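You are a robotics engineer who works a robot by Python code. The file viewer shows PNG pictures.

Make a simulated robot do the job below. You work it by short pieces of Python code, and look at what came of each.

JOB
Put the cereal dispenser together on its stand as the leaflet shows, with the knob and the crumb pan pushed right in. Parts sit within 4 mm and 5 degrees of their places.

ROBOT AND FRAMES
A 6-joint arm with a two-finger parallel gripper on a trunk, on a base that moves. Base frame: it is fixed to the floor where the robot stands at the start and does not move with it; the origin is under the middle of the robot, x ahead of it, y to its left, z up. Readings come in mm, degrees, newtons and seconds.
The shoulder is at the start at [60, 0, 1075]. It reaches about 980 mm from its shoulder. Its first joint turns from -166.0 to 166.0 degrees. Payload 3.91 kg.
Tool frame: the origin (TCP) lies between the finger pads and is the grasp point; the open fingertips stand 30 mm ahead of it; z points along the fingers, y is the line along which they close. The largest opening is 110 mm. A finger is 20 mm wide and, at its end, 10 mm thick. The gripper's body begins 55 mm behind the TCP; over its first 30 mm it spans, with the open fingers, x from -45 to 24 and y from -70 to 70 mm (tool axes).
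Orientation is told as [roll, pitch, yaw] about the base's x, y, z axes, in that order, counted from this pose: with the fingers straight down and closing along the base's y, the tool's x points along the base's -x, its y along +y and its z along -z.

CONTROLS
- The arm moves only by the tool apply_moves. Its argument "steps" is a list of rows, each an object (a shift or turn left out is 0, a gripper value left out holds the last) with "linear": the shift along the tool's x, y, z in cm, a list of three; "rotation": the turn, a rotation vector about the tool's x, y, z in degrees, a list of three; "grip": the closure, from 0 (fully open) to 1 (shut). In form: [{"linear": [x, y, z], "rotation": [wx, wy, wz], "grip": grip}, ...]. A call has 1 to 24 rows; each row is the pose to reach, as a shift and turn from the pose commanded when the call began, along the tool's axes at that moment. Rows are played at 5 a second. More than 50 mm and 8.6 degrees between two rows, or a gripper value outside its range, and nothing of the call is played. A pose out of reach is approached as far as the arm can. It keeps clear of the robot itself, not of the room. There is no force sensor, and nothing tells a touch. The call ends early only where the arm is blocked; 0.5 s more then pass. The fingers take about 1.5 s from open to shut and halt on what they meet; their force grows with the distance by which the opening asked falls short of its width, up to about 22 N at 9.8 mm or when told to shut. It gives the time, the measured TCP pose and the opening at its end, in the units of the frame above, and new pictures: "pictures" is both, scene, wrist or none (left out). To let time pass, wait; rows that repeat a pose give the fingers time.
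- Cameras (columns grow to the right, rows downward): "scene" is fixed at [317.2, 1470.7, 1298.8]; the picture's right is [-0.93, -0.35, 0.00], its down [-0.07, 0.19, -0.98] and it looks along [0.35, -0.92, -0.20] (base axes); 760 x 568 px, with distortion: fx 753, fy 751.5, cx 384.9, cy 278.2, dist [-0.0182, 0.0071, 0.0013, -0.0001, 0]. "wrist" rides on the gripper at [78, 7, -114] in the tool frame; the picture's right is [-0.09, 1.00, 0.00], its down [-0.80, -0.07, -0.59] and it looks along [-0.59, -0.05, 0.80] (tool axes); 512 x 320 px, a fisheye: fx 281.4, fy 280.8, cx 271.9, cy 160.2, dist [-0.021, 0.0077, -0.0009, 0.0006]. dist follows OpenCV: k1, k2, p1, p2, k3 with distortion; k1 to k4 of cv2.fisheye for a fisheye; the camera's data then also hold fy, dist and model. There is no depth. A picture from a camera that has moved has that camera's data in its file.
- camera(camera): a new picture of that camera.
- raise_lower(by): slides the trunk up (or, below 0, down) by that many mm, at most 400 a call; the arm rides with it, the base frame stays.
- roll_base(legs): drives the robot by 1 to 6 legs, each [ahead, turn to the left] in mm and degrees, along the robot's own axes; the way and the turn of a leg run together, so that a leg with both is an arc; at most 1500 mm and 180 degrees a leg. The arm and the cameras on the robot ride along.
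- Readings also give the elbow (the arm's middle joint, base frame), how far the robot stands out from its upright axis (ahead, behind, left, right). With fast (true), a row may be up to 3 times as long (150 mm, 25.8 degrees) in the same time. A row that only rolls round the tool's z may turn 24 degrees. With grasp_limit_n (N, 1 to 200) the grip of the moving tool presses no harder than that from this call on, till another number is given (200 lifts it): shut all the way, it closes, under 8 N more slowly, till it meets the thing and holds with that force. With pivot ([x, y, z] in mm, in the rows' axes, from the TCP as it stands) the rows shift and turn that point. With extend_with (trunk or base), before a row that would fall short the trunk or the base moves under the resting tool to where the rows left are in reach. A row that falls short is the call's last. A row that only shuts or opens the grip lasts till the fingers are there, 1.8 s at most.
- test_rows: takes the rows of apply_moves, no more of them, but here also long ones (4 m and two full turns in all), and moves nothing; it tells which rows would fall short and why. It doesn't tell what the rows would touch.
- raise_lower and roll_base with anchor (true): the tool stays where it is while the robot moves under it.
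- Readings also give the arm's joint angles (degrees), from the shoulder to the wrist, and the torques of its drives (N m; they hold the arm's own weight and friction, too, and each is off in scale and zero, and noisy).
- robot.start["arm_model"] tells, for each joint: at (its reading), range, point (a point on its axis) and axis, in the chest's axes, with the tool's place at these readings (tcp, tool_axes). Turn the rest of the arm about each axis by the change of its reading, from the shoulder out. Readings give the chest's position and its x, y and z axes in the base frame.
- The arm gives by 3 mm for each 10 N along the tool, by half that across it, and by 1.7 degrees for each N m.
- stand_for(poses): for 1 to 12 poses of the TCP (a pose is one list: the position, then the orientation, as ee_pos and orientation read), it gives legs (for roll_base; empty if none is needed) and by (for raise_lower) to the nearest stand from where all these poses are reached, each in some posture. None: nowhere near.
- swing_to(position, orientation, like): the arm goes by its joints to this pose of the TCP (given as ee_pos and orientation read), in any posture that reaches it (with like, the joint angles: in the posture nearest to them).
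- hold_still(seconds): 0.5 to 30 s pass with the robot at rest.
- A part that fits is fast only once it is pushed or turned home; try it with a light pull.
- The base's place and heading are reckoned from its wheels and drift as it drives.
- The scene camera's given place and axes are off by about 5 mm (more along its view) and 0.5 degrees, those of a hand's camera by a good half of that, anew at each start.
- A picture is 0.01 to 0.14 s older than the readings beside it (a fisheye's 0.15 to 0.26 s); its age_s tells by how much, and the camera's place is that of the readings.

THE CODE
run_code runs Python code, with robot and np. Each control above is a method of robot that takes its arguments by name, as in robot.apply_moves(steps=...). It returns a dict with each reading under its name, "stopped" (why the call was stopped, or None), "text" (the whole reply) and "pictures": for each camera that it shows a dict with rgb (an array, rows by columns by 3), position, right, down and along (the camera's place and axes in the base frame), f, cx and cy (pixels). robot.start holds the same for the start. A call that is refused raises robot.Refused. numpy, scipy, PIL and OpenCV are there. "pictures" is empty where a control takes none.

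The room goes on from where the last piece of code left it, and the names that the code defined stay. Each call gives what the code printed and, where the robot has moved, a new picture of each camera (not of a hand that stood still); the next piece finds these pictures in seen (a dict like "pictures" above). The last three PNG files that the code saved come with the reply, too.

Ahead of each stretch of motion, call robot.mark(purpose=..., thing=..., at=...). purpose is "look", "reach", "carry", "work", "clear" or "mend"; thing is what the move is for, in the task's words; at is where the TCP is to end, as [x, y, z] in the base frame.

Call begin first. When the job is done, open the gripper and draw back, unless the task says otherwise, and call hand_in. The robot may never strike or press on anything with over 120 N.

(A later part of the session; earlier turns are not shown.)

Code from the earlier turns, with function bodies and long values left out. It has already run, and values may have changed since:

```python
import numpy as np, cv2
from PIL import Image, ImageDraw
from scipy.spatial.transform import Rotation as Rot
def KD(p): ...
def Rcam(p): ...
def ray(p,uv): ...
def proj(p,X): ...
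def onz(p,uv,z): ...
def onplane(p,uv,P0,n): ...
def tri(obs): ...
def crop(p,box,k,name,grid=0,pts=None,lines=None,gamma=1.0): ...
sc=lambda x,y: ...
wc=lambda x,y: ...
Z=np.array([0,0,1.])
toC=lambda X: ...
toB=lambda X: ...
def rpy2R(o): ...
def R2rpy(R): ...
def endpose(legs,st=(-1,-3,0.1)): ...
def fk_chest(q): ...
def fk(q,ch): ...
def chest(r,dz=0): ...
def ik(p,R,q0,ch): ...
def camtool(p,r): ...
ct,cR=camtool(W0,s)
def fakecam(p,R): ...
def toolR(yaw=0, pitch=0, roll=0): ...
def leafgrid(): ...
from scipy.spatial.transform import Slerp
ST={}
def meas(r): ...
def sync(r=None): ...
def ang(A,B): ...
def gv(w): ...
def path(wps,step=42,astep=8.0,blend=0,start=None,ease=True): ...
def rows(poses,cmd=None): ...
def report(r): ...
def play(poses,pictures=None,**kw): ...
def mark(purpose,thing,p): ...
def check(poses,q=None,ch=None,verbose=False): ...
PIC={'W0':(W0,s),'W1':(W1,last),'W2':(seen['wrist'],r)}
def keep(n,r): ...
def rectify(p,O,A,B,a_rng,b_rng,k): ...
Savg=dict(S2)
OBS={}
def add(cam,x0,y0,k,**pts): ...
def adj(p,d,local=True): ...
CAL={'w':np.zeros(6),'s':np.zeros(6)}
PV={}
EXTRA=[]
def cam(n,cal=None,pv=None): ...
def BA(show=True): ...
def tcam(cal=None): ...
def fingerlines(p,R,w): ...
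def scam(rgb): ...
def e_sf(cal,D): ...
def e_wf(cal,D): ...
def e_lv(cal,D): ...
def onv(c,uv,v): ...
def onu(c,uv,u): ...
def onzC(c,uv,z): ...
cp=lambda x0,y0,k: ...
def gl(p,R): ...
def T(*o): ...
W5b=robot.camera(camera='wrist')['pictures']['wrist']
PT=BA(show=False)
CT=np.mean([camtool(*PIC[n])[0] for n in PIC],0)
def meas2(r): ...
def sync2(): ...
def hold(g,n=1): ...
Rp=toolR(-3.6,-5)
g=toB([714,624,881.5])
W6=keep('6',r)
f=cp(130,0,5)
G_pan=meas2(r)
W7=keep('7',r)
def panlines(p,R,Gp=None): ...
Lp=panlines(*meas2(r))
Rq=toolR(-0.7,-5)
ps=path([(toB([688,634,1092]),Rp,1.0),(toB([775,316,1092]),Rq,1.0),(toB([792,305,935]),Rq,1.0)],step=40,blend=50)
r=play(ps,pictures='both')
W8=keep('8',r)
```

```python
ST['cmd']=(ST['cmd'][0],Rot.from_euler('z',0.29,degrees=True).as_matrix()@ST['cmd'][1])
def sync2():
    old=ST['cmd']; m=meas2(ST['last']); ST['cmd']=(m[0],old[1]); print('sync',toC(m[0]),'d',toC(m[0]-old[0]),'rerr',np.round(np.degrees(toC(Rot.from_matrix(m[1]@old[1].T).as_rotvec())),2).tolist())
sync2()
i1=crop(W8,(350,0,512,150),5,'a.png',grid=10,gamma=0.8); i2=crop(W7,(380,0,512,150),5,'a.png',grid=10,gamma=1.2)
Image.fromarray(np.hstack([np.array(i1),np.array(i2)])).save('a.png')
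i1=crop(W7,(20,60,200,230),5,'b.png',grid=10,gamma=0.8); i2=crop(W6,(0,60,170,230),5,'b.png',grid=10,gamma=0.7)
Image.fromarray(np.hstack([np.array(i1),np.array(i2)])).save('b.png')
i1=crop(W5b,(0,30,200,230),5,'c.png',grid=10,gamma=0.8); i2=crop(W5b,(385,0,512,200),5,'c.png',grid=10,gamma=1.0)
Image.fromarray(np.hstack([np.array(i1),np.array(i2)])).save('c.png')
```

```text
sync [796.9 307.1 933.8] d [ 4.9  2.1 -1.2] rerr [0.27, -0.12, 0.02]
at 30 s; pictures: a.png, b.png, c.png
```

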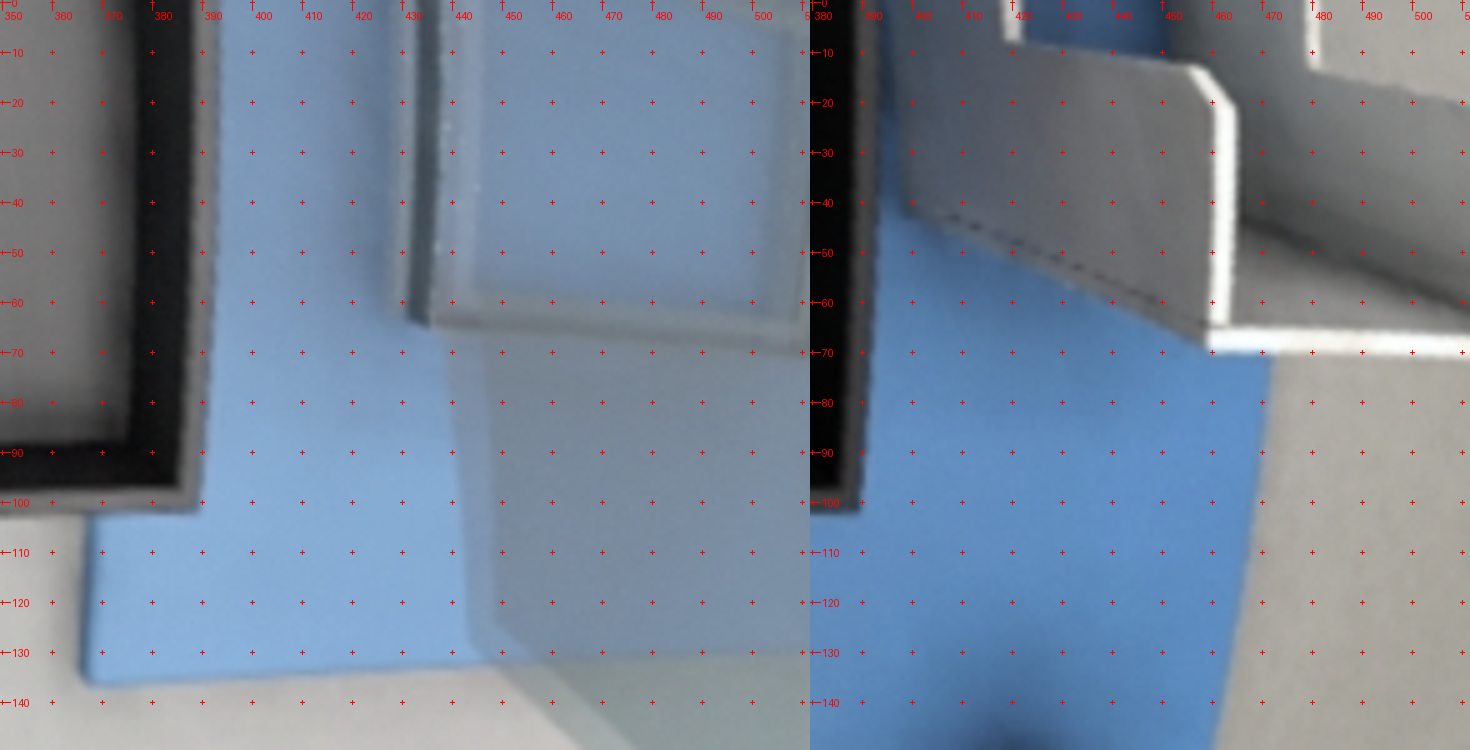

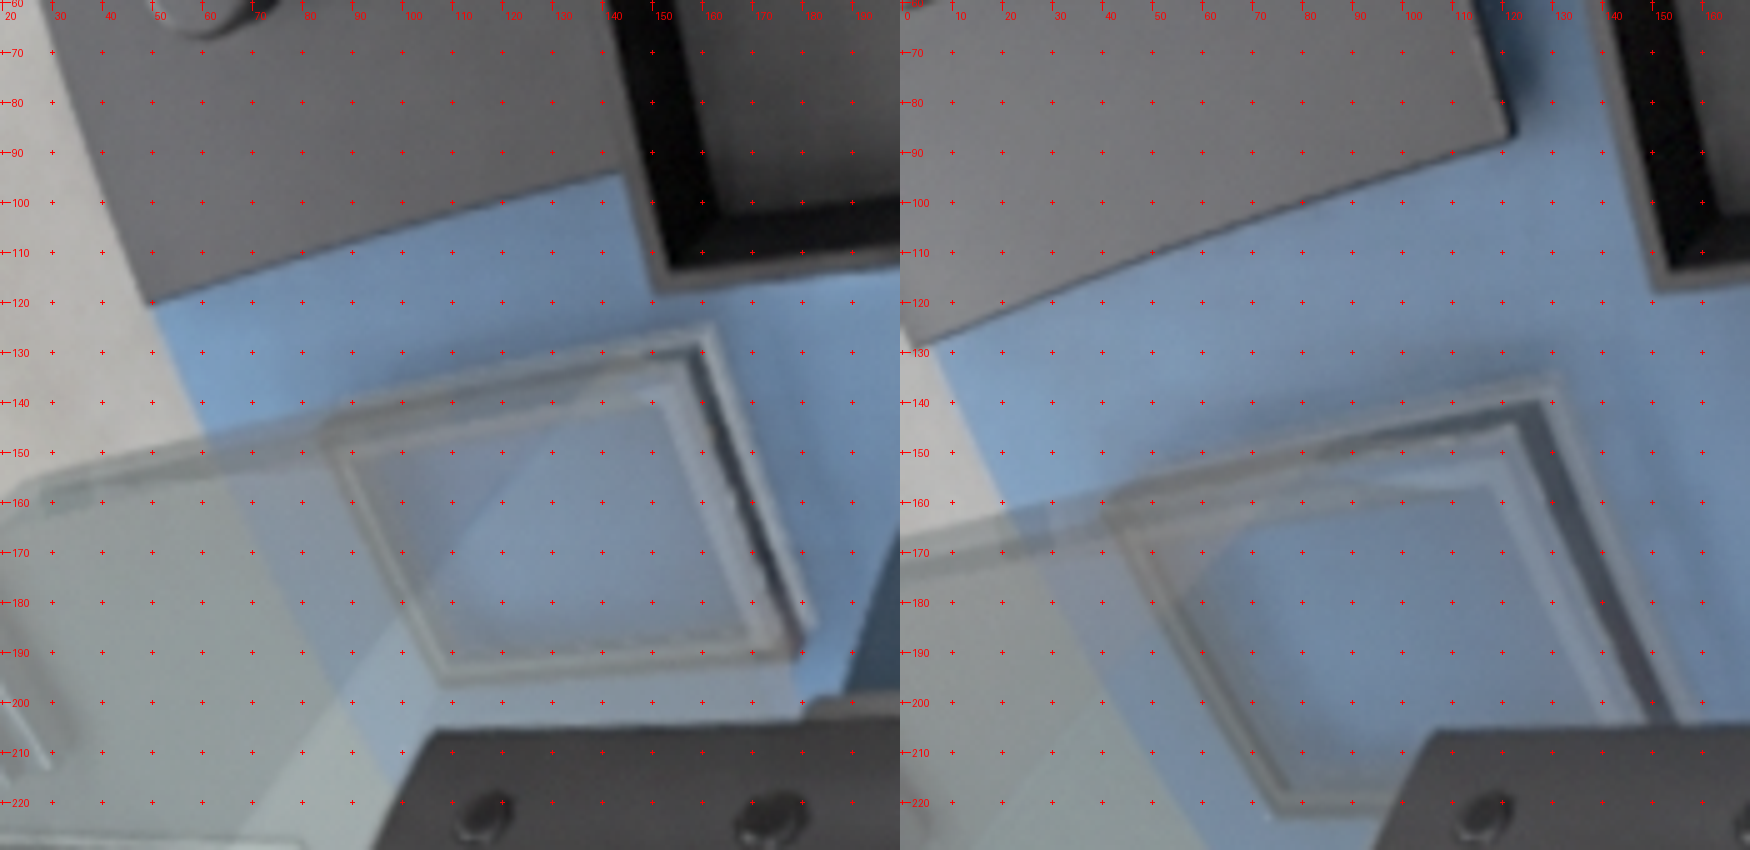

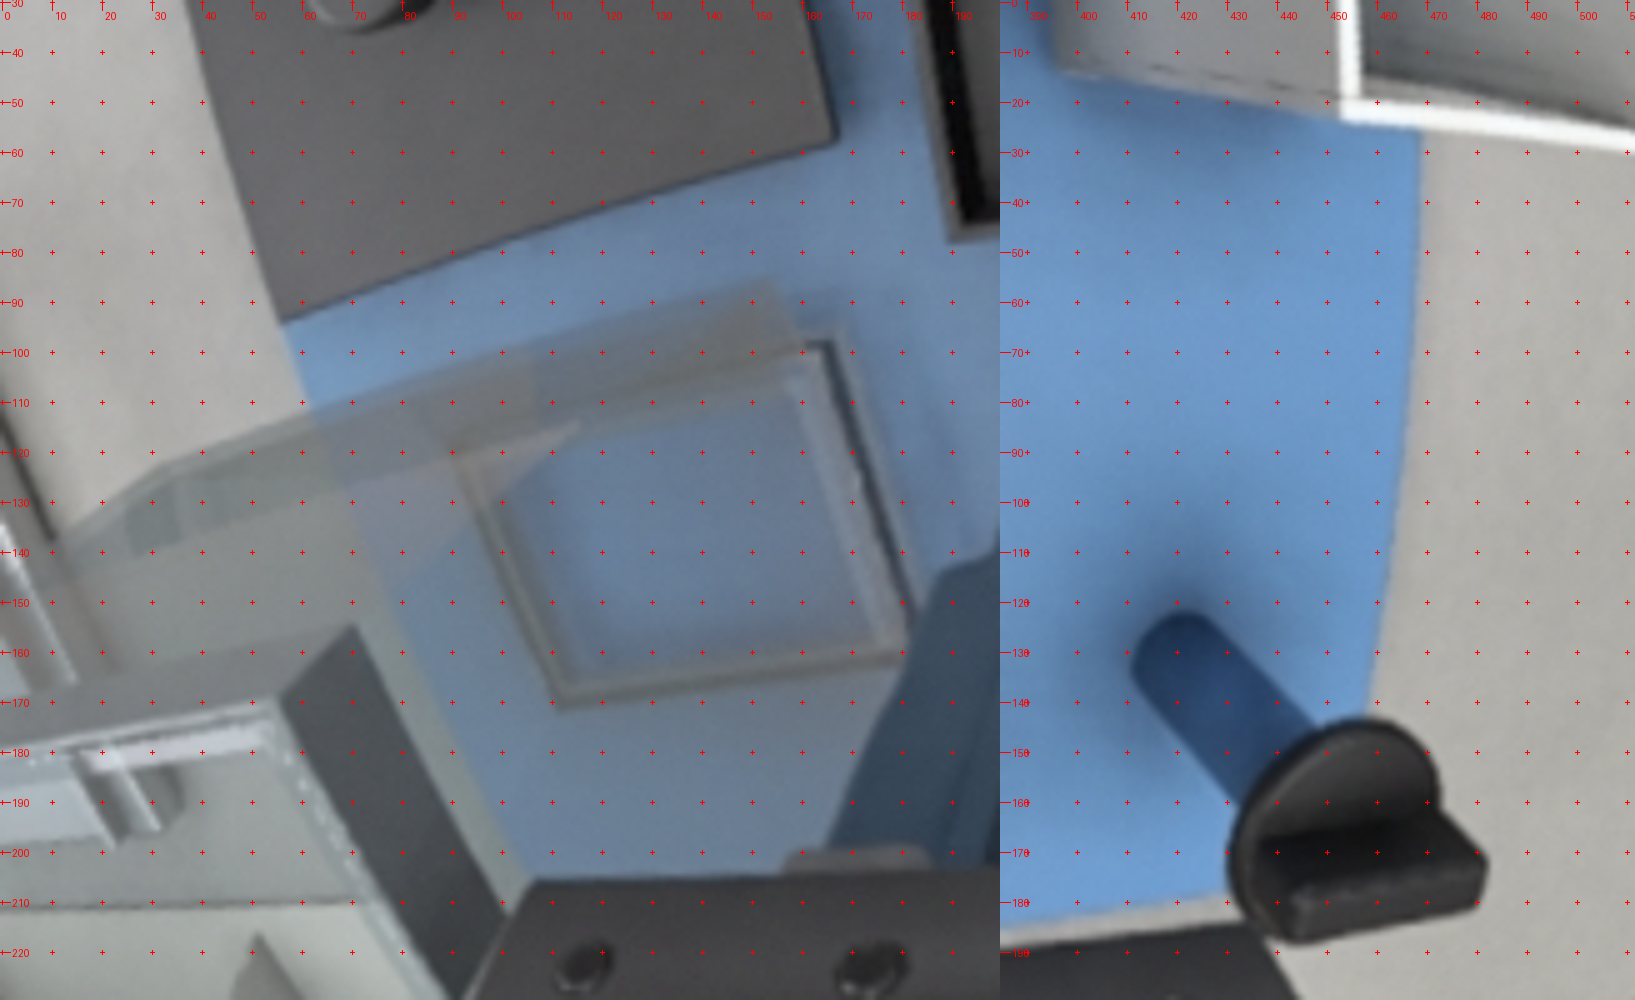

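```python
add('W8',0,0,5,arm_fl=(59,785),fin2=(141,860))
add('W8',350,0,5,mat_fr=(90,688))
add('W7',380-162,0,5,h_fr=(1205,350),hb_fr=(903,215))
add('W7',20,60,5,lid_fr=(146,308))
add('W6',-180,60,5,lid_fl=(1512,138),lid_fr=(914,349))
add('W5',0,30,5,lid_fr=(280,325),fin1=(257,930),hp_nl=(277,698))
add('W5',385-200,0,5,h_fr=(1339,123),hb_fr=(1057,73))
add('W1',240,0,6,hb_fr=(1146,302))
add('W6',130,0,5,pan_fr=(102,592),pan_fl=(1298,513))
def e_hb(cal,D): return [(D['hb_fr'][2]-D['mat_fl'][2])/0.5,*((D['hb_fr']-D['h_fr'])[:2]/0.7)]
EXTRA[:]=[e_sf,e_wf,e_lv,e_hb]
PT=BA()
for n in PIC:
    if n in PV: print(n,'tcp-reading minus cam-derived, cam axes',cR.T@(CT-camtool(*PIC[n])[0]))
```

```text
w [0.81, -1.59, -0.68, -0.07, -0.19, 0.29] sd [0.47, 0.39, 0.62, 0.07, 0.07, 0.09]
s [-14.0, -10.12, -0.66, 0.06, -0.26, -0.49] sd [1.86, 2.32, 1.7, 0.07, 0.07, 0.08]
W1 [0.01, 0.17, -0.26, 0.0, -0.03, 0.14]
W2 [0.2, 0.19, 0.19, -0.05, 0.06, -0.03]
W3 [-0.52, 1.56, -0.54, -0.03, 0.01, -0.4]
W4 [-0.06, 0.07, -0.08, -0.01, -0.02, -0.01]
W5 [-0.08, -0.59, -0.37, 0.04, -0.0, -0.0]
W6 [0.35, 1.07, -0.13, -0.02, -0.0, -0.02]
W7 [-0.15, -0.53, 0.58, 0.02, 0.0, 0.02]
W8 [-0.26, 0.21, -0.0, -0.01, -0.01, -0.01]
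arm_fl [754.5 208.2 989.3] [0.5 1.1 0.8] {'S': 0.4, 'W3': 0.8, 'W2': 0.8, 'W8': 0.1}
arm_fr [753.5 105.2 990.2] [0.9 1.2 1. ] {'W3': 0.5, 'W2': 0.4, 'W1': 0.8}
arm_nl [640.4 210.2 989.8] [0.7 1.  0.8] {'S': 0.3, 'W3': 0.9, 'W2': 0.5, 'W1': 0.7}
arm_nr [639.7 107.7 990.2] [0.8 1.2 0.9] {'S': 0.4, 'W3': 0.7, 'W2': 0.6, 'W1': 0.6}
ct_l [602.7 196.7 989. ] [0.7 1.2 1.3] {'S': 0.1, 'W2': 0.2, 'W1': 0.2}
ct_r [601.9 120.5 989.5] [0.8 1.2 1.2] {'S': 0.5, 'W3': 0.5, 'W2': 0.4, 'W1': 0.5}
fin1 [845.2 241.  843. ] [0.8 1.1 1. ] {'W2': 0.6, 'S': 0.2, 'W3': 0.3, 'W5': 0.3}
fin2 [842.9 -11.  843. ] [0.9 1.6 1.1] {'S': 0.8, 'W2': 0.3, 'W3': 0.2, 'W8': 0.1}
h_fl [660.7 797.8 937.7] [1.  1.  0.9] {'S': 0.2, 'W2': 0.8, 'W1': 0.2}
h_fr [660.4 740.9 937.6] [0.7 0.7 0.9] {'S': 0.5, 'W2': 0.2, 'W1': 0.1, 'W7': 0.3, 'W5': 0.4}
h_nl [577.4 798.7 937.7] [0.9 1.  0.9] {'S': 0.1, 'W2': 0.3, 'W1': 0.2}
h_nr [577.1 740.6 937.5] [0.9 1.1 0.9] {'S': 0.2, 'W2': 0.5, 'W1': 0.9}
hb_fr [660.6 741.8 846.2] [0.7 0.7 1.1] {'W7': 0.3, 'W5': 0.2, 'W1': 0.5}
hole [715.  156.6 990.2] [0.8 1.1 1.5] {'W3': 0.1, 'W2': 0.2, 'W1': 0.3}
hp_fl [ 797.3  552.6 1021.7] [1.2 0.9 0.8] {'S': 1.8, 'W2': 0.9, 'W1': 0.3}
hp_fr [ 796.6  411.5 1021.7] [1.  0.9 0.8] {'S': 1.5, 'W2': 0.1, 'W1': 0.8}
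hp_nl [ 678.5  553.7 1021.7] [0.5 0.7 0.7] {'S': 0.3, 'W2': 0.2, 'W1': 0.2, 'W5': 0.0}
hp_nr [ 678.1  411.9 1021.8] [0.6 0.7 0.7] {'S': 0.4, 'W2': 0.5, 'W1': 0.4, 'W3': 0.2}
hub_n [749.1 591.8 877.4] [0.8 0.8 1.3] {'W5': 0.0, 'S': 0.0}
lf_l [837.  324.8 842.8] [1.  1.1 1.1] {'W2': 0.3, 'W1': 0.2, 'S': 0.6}
lf_r [832.1 -92.7 843. ] [1.2 1.8 1.1] {'S': 0.1, 'W2': 0.3, 'W1': 0.6, 'W3': 0.5}
lid_fl [670.7 541.8 858.3] [0.5 0.6 0.9] {'W2': 0.3, 'W1': 0.2, 'W5': 0.1, 'W6': 0.2}
lid_fr [669.5 398.4 858.6] [0.5 0.8 0.9] {'S': 0.6, 'W2': 0.3, 'W1': 0.3, 'W3': 0.9, 'W7': 1.4, 'W6': 0.7, 'W5': 0.1}
lid_nr [547.2 400.3 858.5] [0.8 1.  0.9] {'S': 0.6, 'W1': 0.4, 'W3': 0.3}
lidk [608.9 470.3 882.6] [0.7 0.8 1.2] {'S': 0.0, 'W2': 0.1, 'W1': 0.1}
mat_fl [842.8 821.8 846.1] [1.3 1.2 1. ] {'S': 0.3, 'W2': 0.3, 'W4': 0.6}
mat_fr [838.7 384.1 846.4] [0.7 0.7 1. ] {'S': 0.3, 'W2': 0.5, 'W1': 0.3, 'W8': 0.3}
mat_nl [546.  823.4 846.2] [1.  1.3 1. ] {'S': 0.1, 'W1': 0.1}
mat_nr [541.8 388.3 846. ] [1.1 1.5 1. ] {'S': 0.6, 'W3': 0.8}
pan_fl [699.9 689.6 868.8] [0.8 0.6 1.1] {'W2': 0.3, 'W1': 0.3, 'W5': 0.4, 'W6': 0.2}
pan_fr [690.4 560.5 869. ] [0.6 0.7 1. ] {'S': 0.5, 'W2': 0.4, 'W1': 0.8, 'W5': 0.6, 'W6': 1.0}
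pan_nl [572.2 697.  868.8] [0.9 1.  1. ] {'S': 0.3, 'W2': 0.4, 'W1': 0.0}
pan_nr [562.8 567.5 868.9] [1.  1.1 1. ] {'S': 0.6, 'W1': 0.7}
sb_fl [795.2 244.4 856.4] [0.8 1.  1.1] {'S': 0.3, 'W3': 0.2, 'W2': 0.5, 'W1': 0.4}
sb_nl [598.8 246.9 856.6] [0.7 1.  1.1] {'S': 0.4, 'W3': 0.4, 'W2': 0.3, 'W1': 0.4}
sb_nr [598.   68.1 856.5] [1.  1.5 1.1] {'S': 0.3, 'W2': 0.2, 'W1': 0.5}
se_fl [750.1 202.7 997.1] [0.8 1.1 0.9] {'S': 0.4, 'W3': 0.3}
se_fr [747.6 113.  997.4] [0.9 1.2 0.9] {'S': 0.6, 'W3': 0.1}
se_nl [683.5 204.8 997.1] [0.8 1.  0.9] {'S': 0.2, 'W3': 0.2}
se_nr [683.4 109.9 997.3] [0.9 1.2 0.9] {'S': 0.5, 'W3': 0.2}
tab_fl [722.9 638.7 867.2] [1.1 0.6 2.7] {'W5': 0.0, 'W1': 0.1, 'W2': 0.0}
tab_fr [720.7 608.6 867.9] [0.9 0.6 2.2] {'W5': 0.0, 'W1': 0.1, 'W2': 0.2}
tab_nl [698.7 640.7 862.9] [1.  0.6 2.7] {'W5': 0.1, 'W1': 0.1, 'W2': 0.5}
tab_nr [696.1 609.6 865.5] [0.8 0.6 2.1] {'W5': 0.0, 'W1': 0.2, 'W2': 0.3}
wh_hl_f [803.7 625.5 878. ] [1.  0.7 1.2] {'W5': 0.1, 'W2': 0.2, 'S': 0.1}
wh_hl_n [755.7 626.1 879.5] [1.8 0.8 3.5] {'W5': 0.1, 'W2': 0.3}
W1 tcp-reading minus cam-derived, cam axes [-0.7  1.3 -0. ]
W2 tcp-reading minus cam-derived, cam axes [0.7 0.2 0.8]
W3 tcp-reading minus cam-derived, cam axes [ 0.5  0.7 -0. ]
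W4 tcp-reading minus cam-derived, cam axes [-0.8 -0.4 -0.6]
W5 tcp-reading minus cam-derived, cam axes [ 0.6 -1.5 -0. ]
W6 tcp-reading minus cam-derived, cam axes [ 0.5 -0.3  1.6]
W7 tcp-reading minus cam-derived, cam axes [ 0.6 -0.9 -0.2]
W8 tcp-reading minus cam-derived, cam axes [1.7 0.9 0.1]
at 30 s; pictures: none, as the robot has not moved
```

```python
f=cp(0,0,5); c8=cam('W8')
print('far rail bottom',[onzC(c8,f(*uv),856.5) for uv in [(103,0),(135,200),(185,400),(236,580)]])
print('far rail top inner',[onzC(c8,f(*uv),863.5) for uv in [(59,0),(96,200),(153,400),(215,610)]])
print('far rail top inner 866',[onzC(c8,f(*uv),866) for uv in [(59,0),(96,200),(153,400),(215,610)]])
print('base front',[onzC(c8,f(*uv),856.5) for uv in [(250,660),(500,612),(740,571)]])
# pan in tool frame
tc=tcam(); nT=G_pan[1].T@Z; PT0=G_pan[1].T@(np.array([*G_pan[0][:2],868.9])-G_pan[0])
f6=cp(130,0,5); f8=cp(350,0,5)
A_=onplane(tc,f(751,596),PT0,nT); B_=onplane(tc,f8(200,515),PT0,nT); A2=onplane(tc,f(633,0),PT0,nT); B2=onplane(tc,f8(222,0),PT0,nT)
print(A_,B_,A2,B2,np.linalg.norm(A_-B_))
fc_T=(A_+B_)/2
Rq=toolR(-0.7,-5)
for a,b in((A_,B_),(A2,A_),(B2,B_)):
    d=toC(Rq@(b-a)); print(d,np.degrees(np.arctan2(d[1],d[0])))
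print('front centre rel tcp',toC(Rq@fc_T))
print([onzC(cam('W3'),cp(165,35,8)(*uv),z) for uv,z in [((296,462),860),((400,630),860),((800,785),860),((1010,692),860)]])
print([onzC(cam('W1'),cp(80,30,6)(*uv),z) for uv,z in [((603,218),864),((500,232),864),((700,598),864)]])
```

```text
far rail bottom [array([657.4,  93.8, 856.5]), array([697.6,  92.1, 856.5]), array([738.2,  91.4, 856.5]), array([775.7,  88.8, 856.5])]
far rail top inner [array([654.3,  88.7, 863.5]), array([694.7,  88.5, 863.5]), array([735.4,  89.9, 863.5]), array([778.7,  87.1, 863.5])]
far rail top inner 866 [array([655.3,  91.7, 866. ]), array([695.1,  91.5, 866. ]), array([735.3,  92.9, 866. ]), array([778. ,  90.1, 866. ])]
base front [array([792.7,  83.7, 856.5]), array([793.7, 154.6, 856.5]), array([794. , 205.7, 856.5])]
[ 19.3 -64.4  14.4] [16.9 64.6 14.2] [ 85.2 -62.8  20.1] [70.7 65.6 18.9] 129.03626452751124
[  4.  129.   -0.2] 88.2294821341355
[66.1 -2.4 -0.1] -2.0822460377920486
[54.  -1.6 -0.1] -1.7328008360431548
front centre rel tcp [-19.3   0.3 -12.7]
[array([649. , 222.1, 860. ]), array([648.2, 171.2, 860. ]), array([717.3,  87.5, 860. ]), array([776.4,  89.3, 860. ])]
[array([645.6, 231.4, 864. ]), array([643. , 194.6, 864. ]), array([790.6, 228.8, 864. ])]
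at 30 s; pictures: none, as the robot has not moved
```

```python
vline=lambda u:157.0-0.0113*(u-715)
Rq=toolR(0.45,-5)
off=toC(Rq@fc_T); print(off)
tv=vline(787)-off[1]; print(tv)
ps=path([(toB([804,230,914]),Rq,1.0),(toB([806,tv,906]),Rq,1.0)],step=28,blend=30)
r=play(ps,pictures='both'); W9=keep('9',r)
m=meas2(r); print(toC(m[0]),np.degrees(toC(Rot.from_matrix(m[1]@Rq.T).as_rotvec())).round(2).tolist())
crop(scam(r['pictures']['scene']['rgb']),(350,190,520,370),7,'a.png',gamma=0.7)
crop(W9,(100,0,440,210),4,'b.png',grid=10,gamma=0.7)
```

```text
[-19.3  -0.  -12.7]
156.20302055226966
t 32.3 stopped None tcpC [806.3 154.8 910.2] err [ 0.3 -1.4  4.2] rerr [0.26, -0.3, -0.17] w 31.7 q [15.8, 56.1, 0.0, 84.8, -1.7, 43.7, -16.2] tq [0.06, -25.06, 0.05, -5.68, -0.01, 0.11, -0.1]
[806.3 154.4 909.4] [0.29, -0.17, -0.21]
at 32 s; pictures: scene, wrist, a.png, b.png
```

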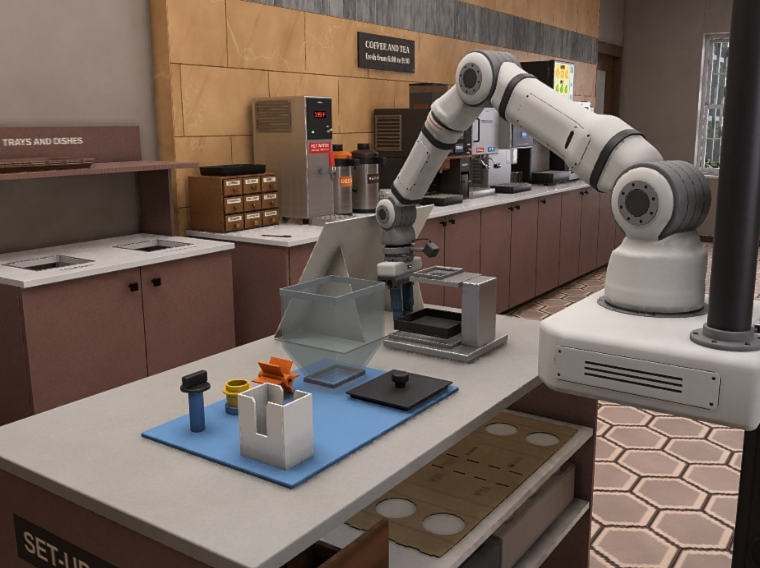

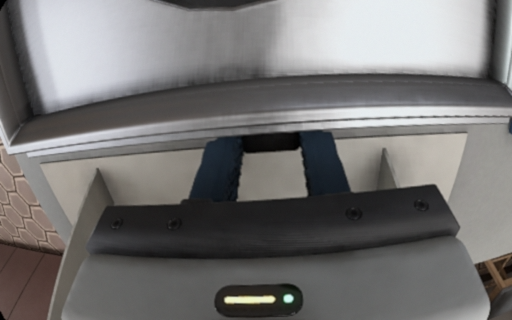

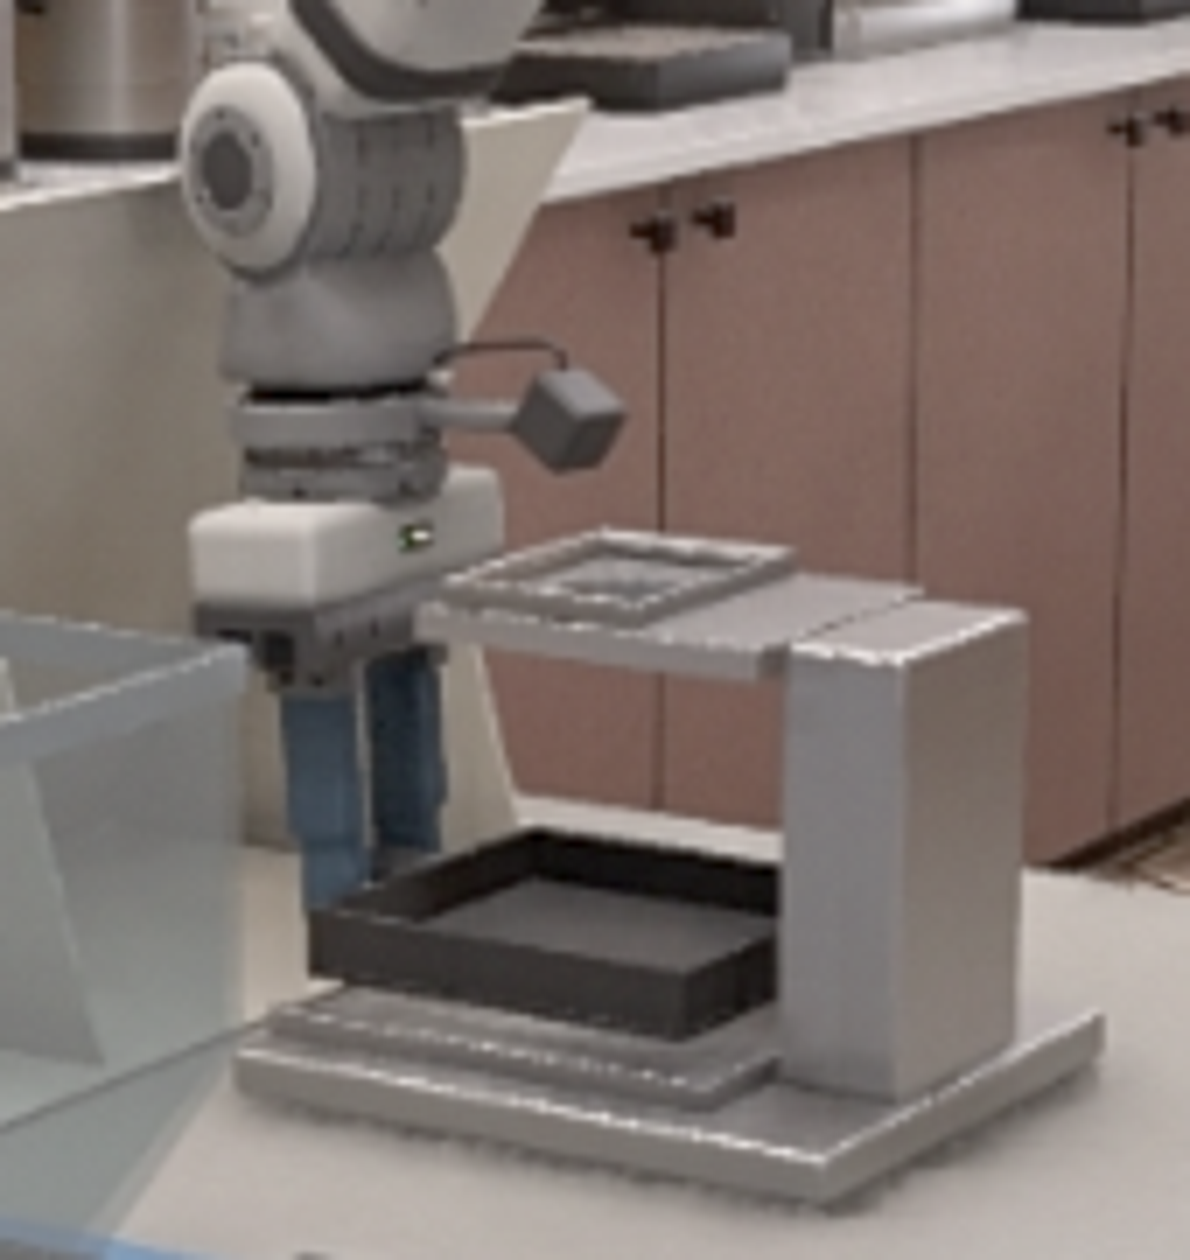

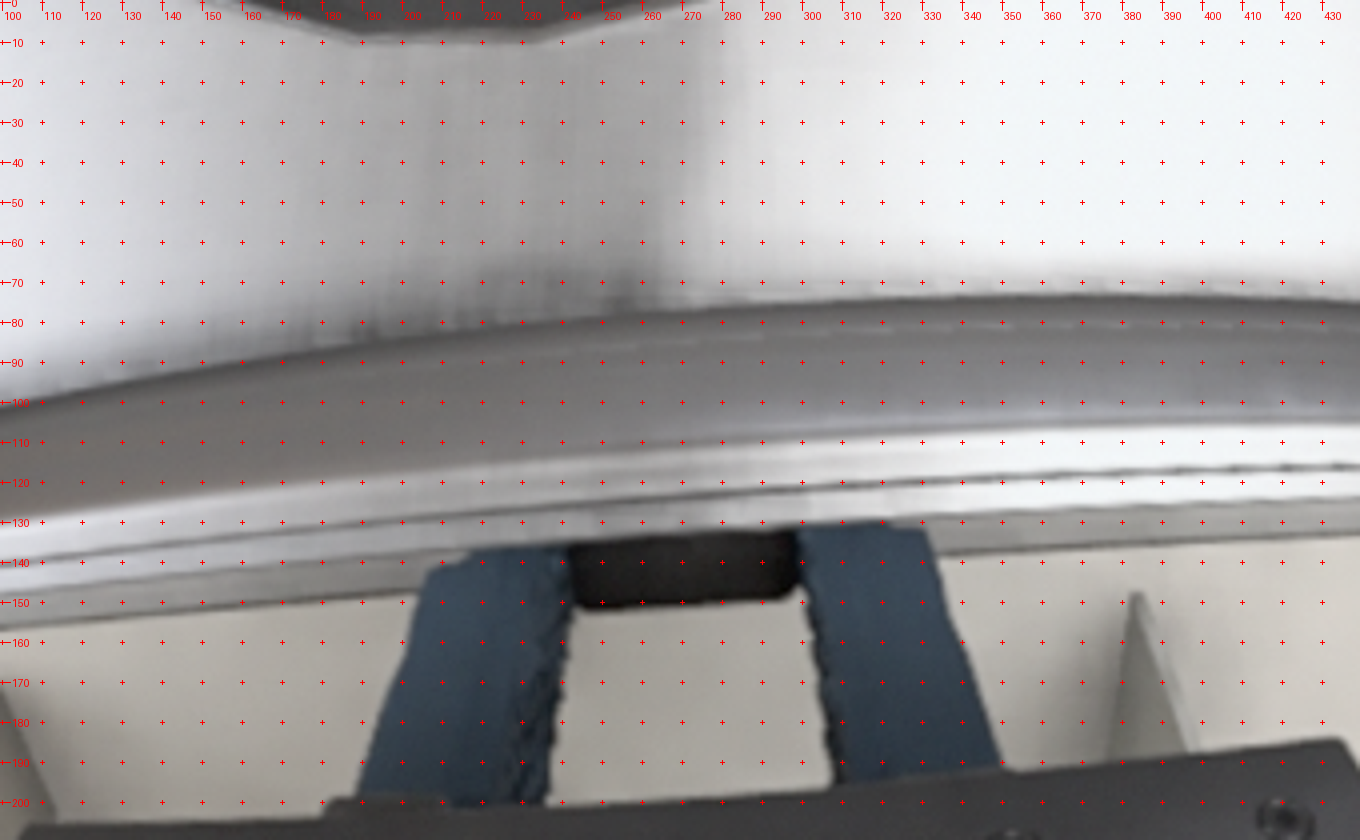

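```python
i1=crop(W9,(0,60,110,180),7,'a.png',grid=10,gamma=1.0); i2=crop(W9,(402,30,512,150),7,'a.png',grid=10,gamma=1.0)
Image.fromarray(np.hstack([np.array(i1),np.array(i2)])).save('a.png')
crop(W9,(0,0,512,200),3,'b.png',grid=20,gamma=1.3)
```

```text
at 32 s; pictures: a.png, b.png
```

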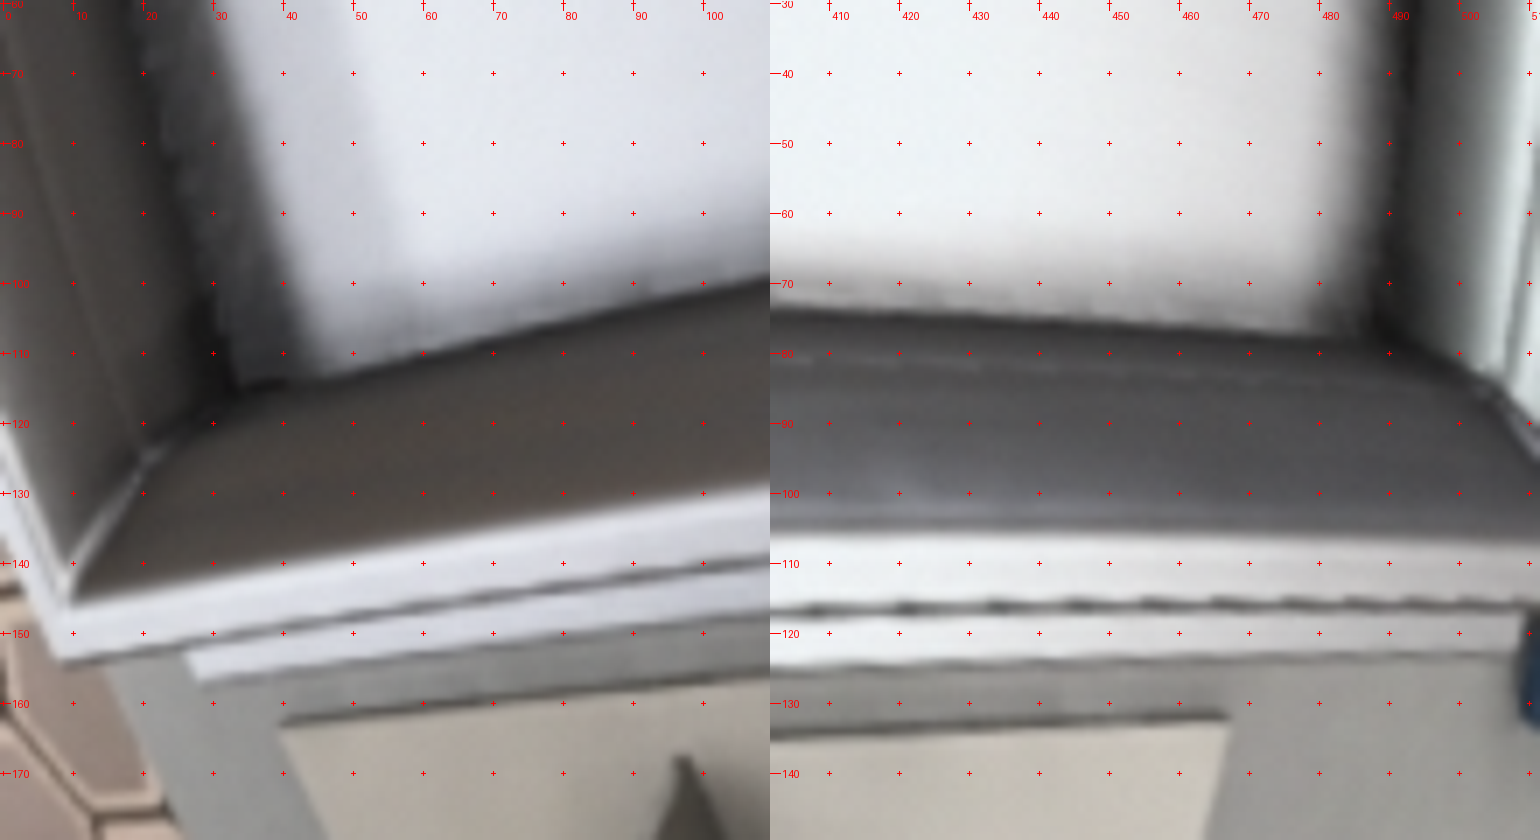

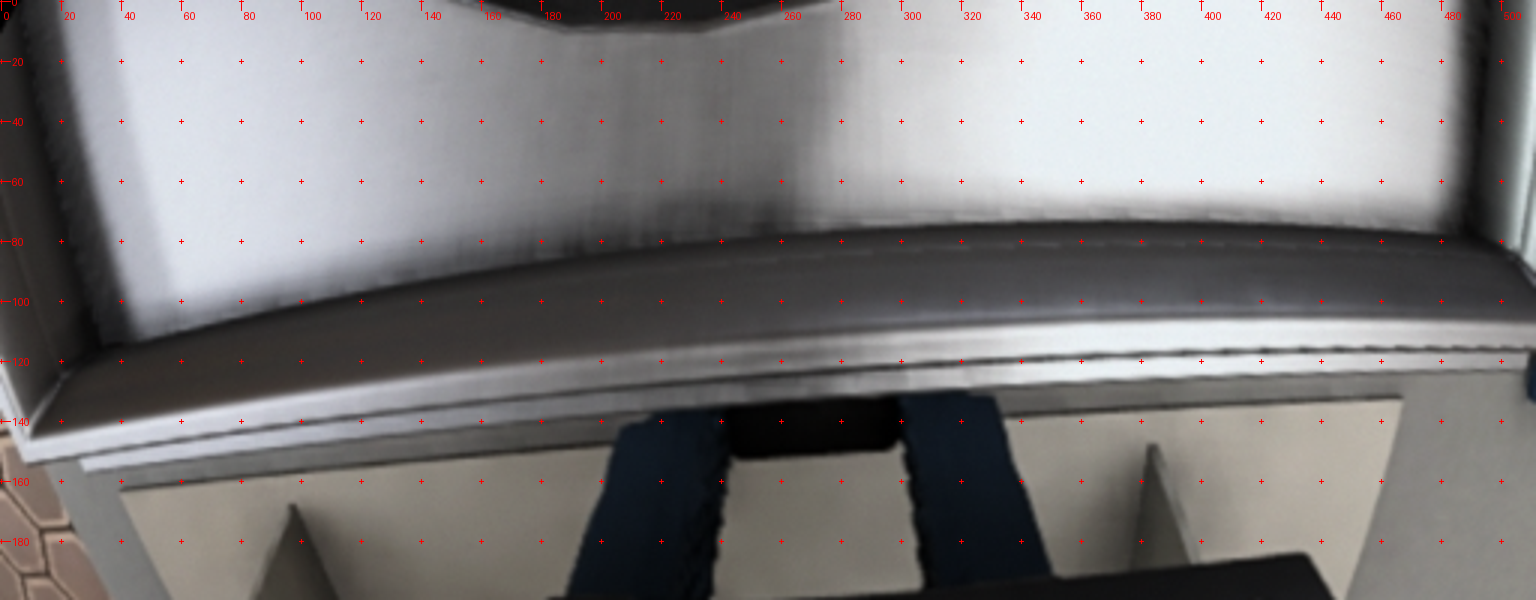

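```python
add('W9',0,60,7,arm_fr=(196,684),se_fr=(58,664),lf_r=(278,726),fin2=(681,754))
add('W9',402-110,30,7,lf_l=(1230,718),arm_fl=(1519,654))
add('W9',100,0,4,fin1=(1136,590))
def cam(n,cal=None,pv=None):
    cal=cal or CAL; pv=PV if pv is None else pv
    if n=='S': return adj(Savg,cal['s'],False)
    if n not in MID: MID[n]=np.r_[cR.T@(CT-camtool(*PIC[n])[0])/2,0,0,0]
    return adj(adj(PIC[n][0],cal['w']+MID[n]),pv.get(n,np.zeros(6)))
MID={}
PT=BA(show=False)
for n in PT:
    if n[:3] in('arm','se_','sb_','hol','ct_'): print(n,toC(PT[n]),{c:round(float(np.linalg.norm(proj(cam(c),PT[n])[0]-uv)),1) for (c,m),uv in OBS.items() if m==n})
c9=cam('W9'); fa=cp(0,60,7); fb=cp(292,30,7); fc=cp(0,0,3)
for z in (990,991): print(z,'inner corners',onzC(c9,fa(225,400),z),onzC(c9,fb(1392,345),z),'hole',[onzC(c9,fc(*uv),z) for uv in[(465,0),(565,30),(700,32),(835,0)]])
print('front inner foot',[onzC(c9,fc(*uv),990) for uv in[(200,320),(500,263),(900,226),(1300,225)]])
print('front chamfer top',[onzC(c9,fc(*uv),997.2) for uv in[(30,438),(300,396),(600,354),(900,326),(1200,317),(1500,318)]])
print(toC(meas2(r)[0]), toC(Rcam(c9)@PV['W9'][:3]))
```

```text
w [0.73, -1.65, -0.88, -0.07, -0.16, 0.19] sd [0.45, 0.38, 0.58, 0.07, 0.06, 0.08]
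s [-15.28, -10.48, -1.37, 0.02, -0.26, -0.43] sd [1.71, 2.13, 1.63, 0.06, 0.07, 0.07]
W1 [0.14, -0.02, -0.26, 0.03, -0.01, 0.15]
W2 [0.12, 0.27, 0.03, -0.05, 0.05, -0.03]
W3 [-0.1, 1.53, -0.79, -0.01, 0.01, -0.38]
W4 [-0.05, 0.06, -0.06, -0.01, -0.02, -0.01]
W5 [-0.16, -0.21, -0.29, 0.02, -0.01, -0.0]
W6 [0.24, 0.85, -0.36, -0.02, -0.01, -0.02]
W7 [-0.2, -0.44, 0.74, 0.02, -0.0, 0.02]
W8 [-0.41, 0.33, 0.04, -0.0, -0.02, -0.01]
W9 [0.17, -0.44, 0.17, -0.02, 0.0, 0.0]
arm_fl [755.4 208.  989.3] {'S': 0.6, 'W3': 0.5, 'W2': 0.8, 'W8': 0.3, 'W9': 0.1}
arm_fr [754.2 105.  990. ] {'W3': 0.6, 'W2': 0.4, 'W1': 0.9, 'W9': 0.0}
arm_nl [640.8 209.9 989.7] {'S': 0.4, 'W3': 0.9, 'W2': 0.6, 'W1': 0.7}
arm_nr [640.2 107.2 990.1] {'S': 0.4, 'W3': 0.7, 'W2': 0.5, 'W1': 0.6}
ct_l [603.1 196.4 989.1] {'S': 0.1, 'W2': 0.3, 'W1': 0.3}
ct_r [602.5 120.  989.6] {'S': 0.5, 'W3': 0.5, 'W2': 0.3, 'W1': 0.5}
hole [715.5 156.3 990.1] {'W3': 0.2, 'W2': 0.1, 'W1': 0.3}
sb_fl [795.6 244.3 856.4] {'S': 0.3, 'W3': 0.3, 'W2': 0.5, 'W1': 0.4}
sb_nl [599.1 246.6 856.6] {'S': 0.4, 'W3': 0.5, 'W2': 0.3, 'W1': 0.4}
sb_nr [598.6  67.6 856.5] {'S': 0.4, 'W2': 0.2, 'W1': 0.5}
se_fl [750.7 202.5 997.7] {'S': 0.6, 'W3': 0.4}
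se_fr [748.9 111.3 998.6] {'S': 0.1, 'W3': 1.2, 'W9': 0.2}
se_nl [684.1 204.5 997.7] {'S': 0.5, 'W3': 0.3}
se_nr [684.1 109.6 997.9] {'S': 0.4, 'W3': 0.3}
990 inner corners [745.4 112.7 990. ] [746.3 199.  990. ] hole [array([732.1, 145.6, 990. ]), array([734.7, 150.2, 990. ]), array([735.9, 156.4, 990. ]), array([735. , 162.5, 990. ])]
991 inner corners [745.1 113.9 991. ] [746.  198.1 991. ] hole [array([732.2, 146. , 991. ]), array([734.7, 150.5, 991. ]), array([735.9, 156.5, 991. ]), array([735. , 162.4, 991. ])]
front inner foot [array([745.2, 123.8, 990. ]), array([745.5, 144.9, 990. ]), array([745.9, 164.6, 990. ]), array([746.2, 185.9, 990. ])]
front chamfer top [array([747.8, 111.1, 997.2]), array([748.3, 135.7, 997.2]), array([748.3, 151.5, 997.2]), array([748.2, 163.9, 997.2]), array([748.5, 176.9, 997.2]), array([748.5, 195.3, 997.2])]
[806.3 154.4 909.4] [-0.3  0.2 -0.4]
at 32 s; pictures: none, as the robot has not moved
```

```python
sync2()
ps=path([(toB([806,155.5,903]),Rq,1.0),(toB([805,155.5,894.5]),Rq,1.0)],step=5,ease=False)
r=play(ps,pictures='both'); W10=keep('10',r)
m=meas2(r); print(toC(m[0]),np.degrees(toC(Rot.from_matrix(m[1]@Rq.T).as_rotvec())).round(2).tolist())
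crop(scam(r['pictures']['scene']['rgb']),(375,295,490,365),12,'a.png',gamma=0.7,grid=10)
```

```text
sync [806.3 154.4 909.4] d [ 0.3 -1.8  3.4] rerr [0.29, -0.17, -0.21]
t 33.4 stopped None tcpC [803.9 154.7 892.7] err [-1.1 -0.8 -1.8] rerr [0.06, -0.1, -0.26] w 31.7 q [15.8, 57.8, 0.0, 84.4, -2.0, 42.5, -15.9] tq [1.41, -23.03, -0.22, -5.41, -0.2, 0.15, -0.15]
[803.7 154.6 892.7] [0.07, -0.04, -0.33]
at 33 s; pictures: scene, wrist, a.png
```

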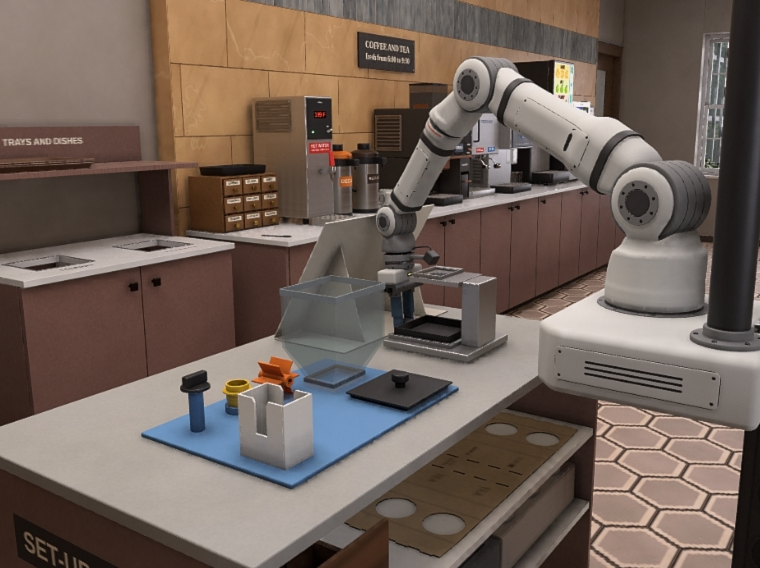

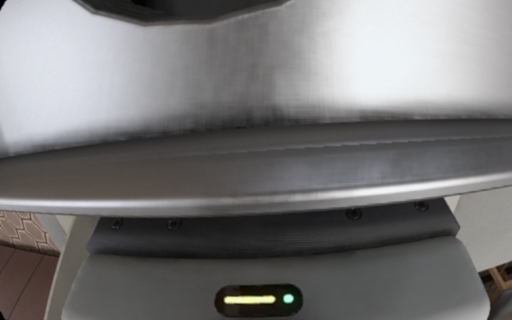

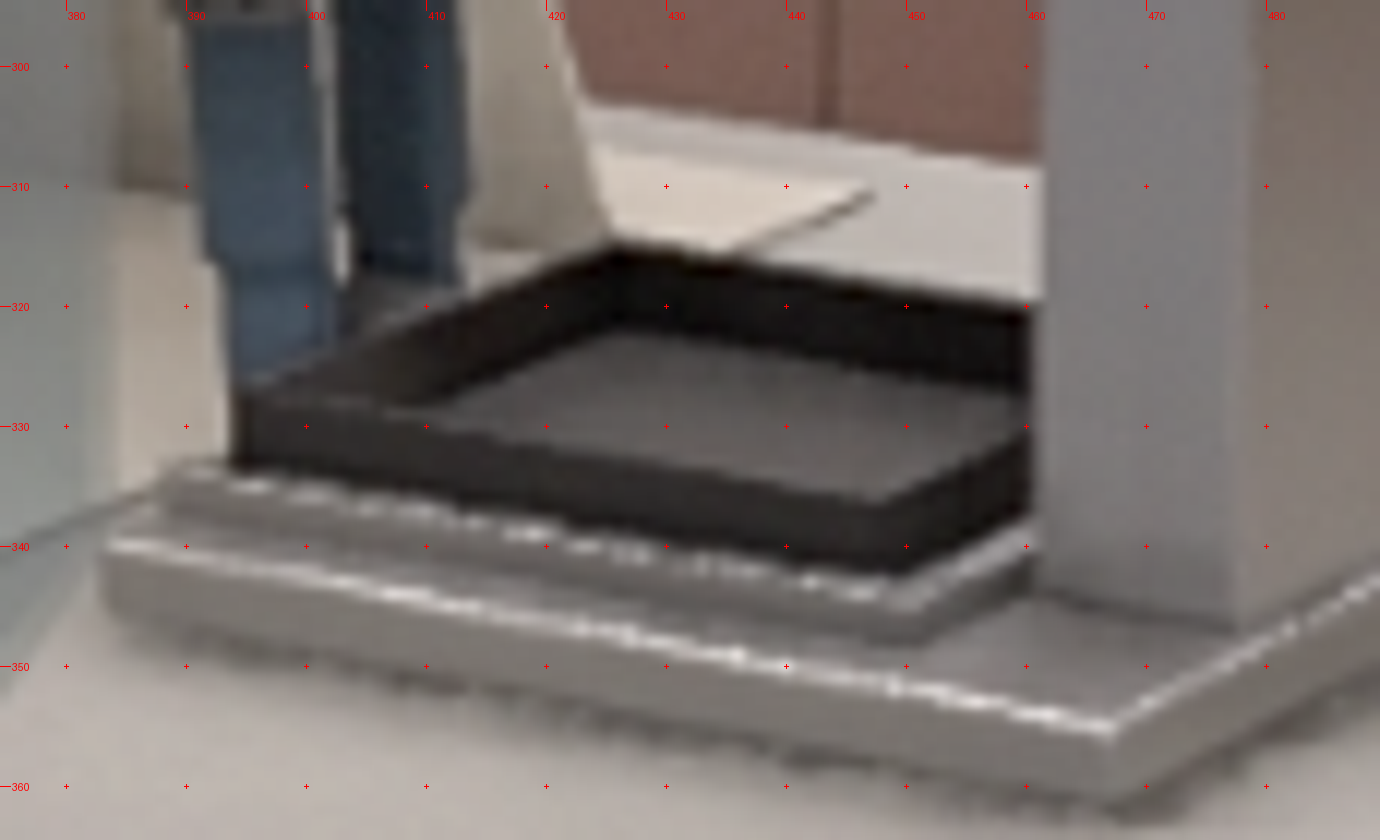

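```python
def panT():
    ex=(A2-A_+B2-B_); ex/=np.linalg.norm(ex)
    top=np.array([A_,B_,B_+127.7*ex,A_+127.7*ex,A_]); return top
def toolpts(X,m): return np.array(X)@m[1].T+m[0]
im1=crop(scam(r['pictures']['scene']['rgb']),(375,295,490,365),12,'a.png',gamma=0.7,lines=[toolpts(panT(),m)])
mark('work','crumb pan',toB([796,155.5,892]))
ps=path([(toB([794.5,156,894.3]),Rq,1.0)],step=3.5,ease=False); ps+=ps[-1:]
r=play(ps,pictures='both'); keep('11',r)
m=meas2(r); print(toC(m[0]),np.degrees(toC(Rot.from_matrix(m[1]@Rq.T).as_rotvec())).round(2).tolist())
im2=crop(scam(r['pictures']['scene']['rgb']),(375,295,490,365),12,'a.png',gamma=0.7,lines=[toolpts(panT(),m)],pts=[PT[n] for n in('sb_fl','sb_nl')])
Image.fromarray(np.vstack([np.array(im1),np.array(im2)])).save('a.png')
```

```text
t 34.5 stopped None tcpC [798.7 155.2 893.8] err [ 4.2 -0.8 -0.5] rerr [0.07, -0.9, -0.26] w 31.7 q [16.0, 56.6, 0.0, 86.8, -1.8, 40.5, -16.2] tq [2.01, -20.31, -0.19, -0.59, -0.38, 2.53, -0.18]
[799.  155.4 894. ] [0.09, -0.89, -0.32]
at 35 s; pictures: scene, wrist, a.png
```

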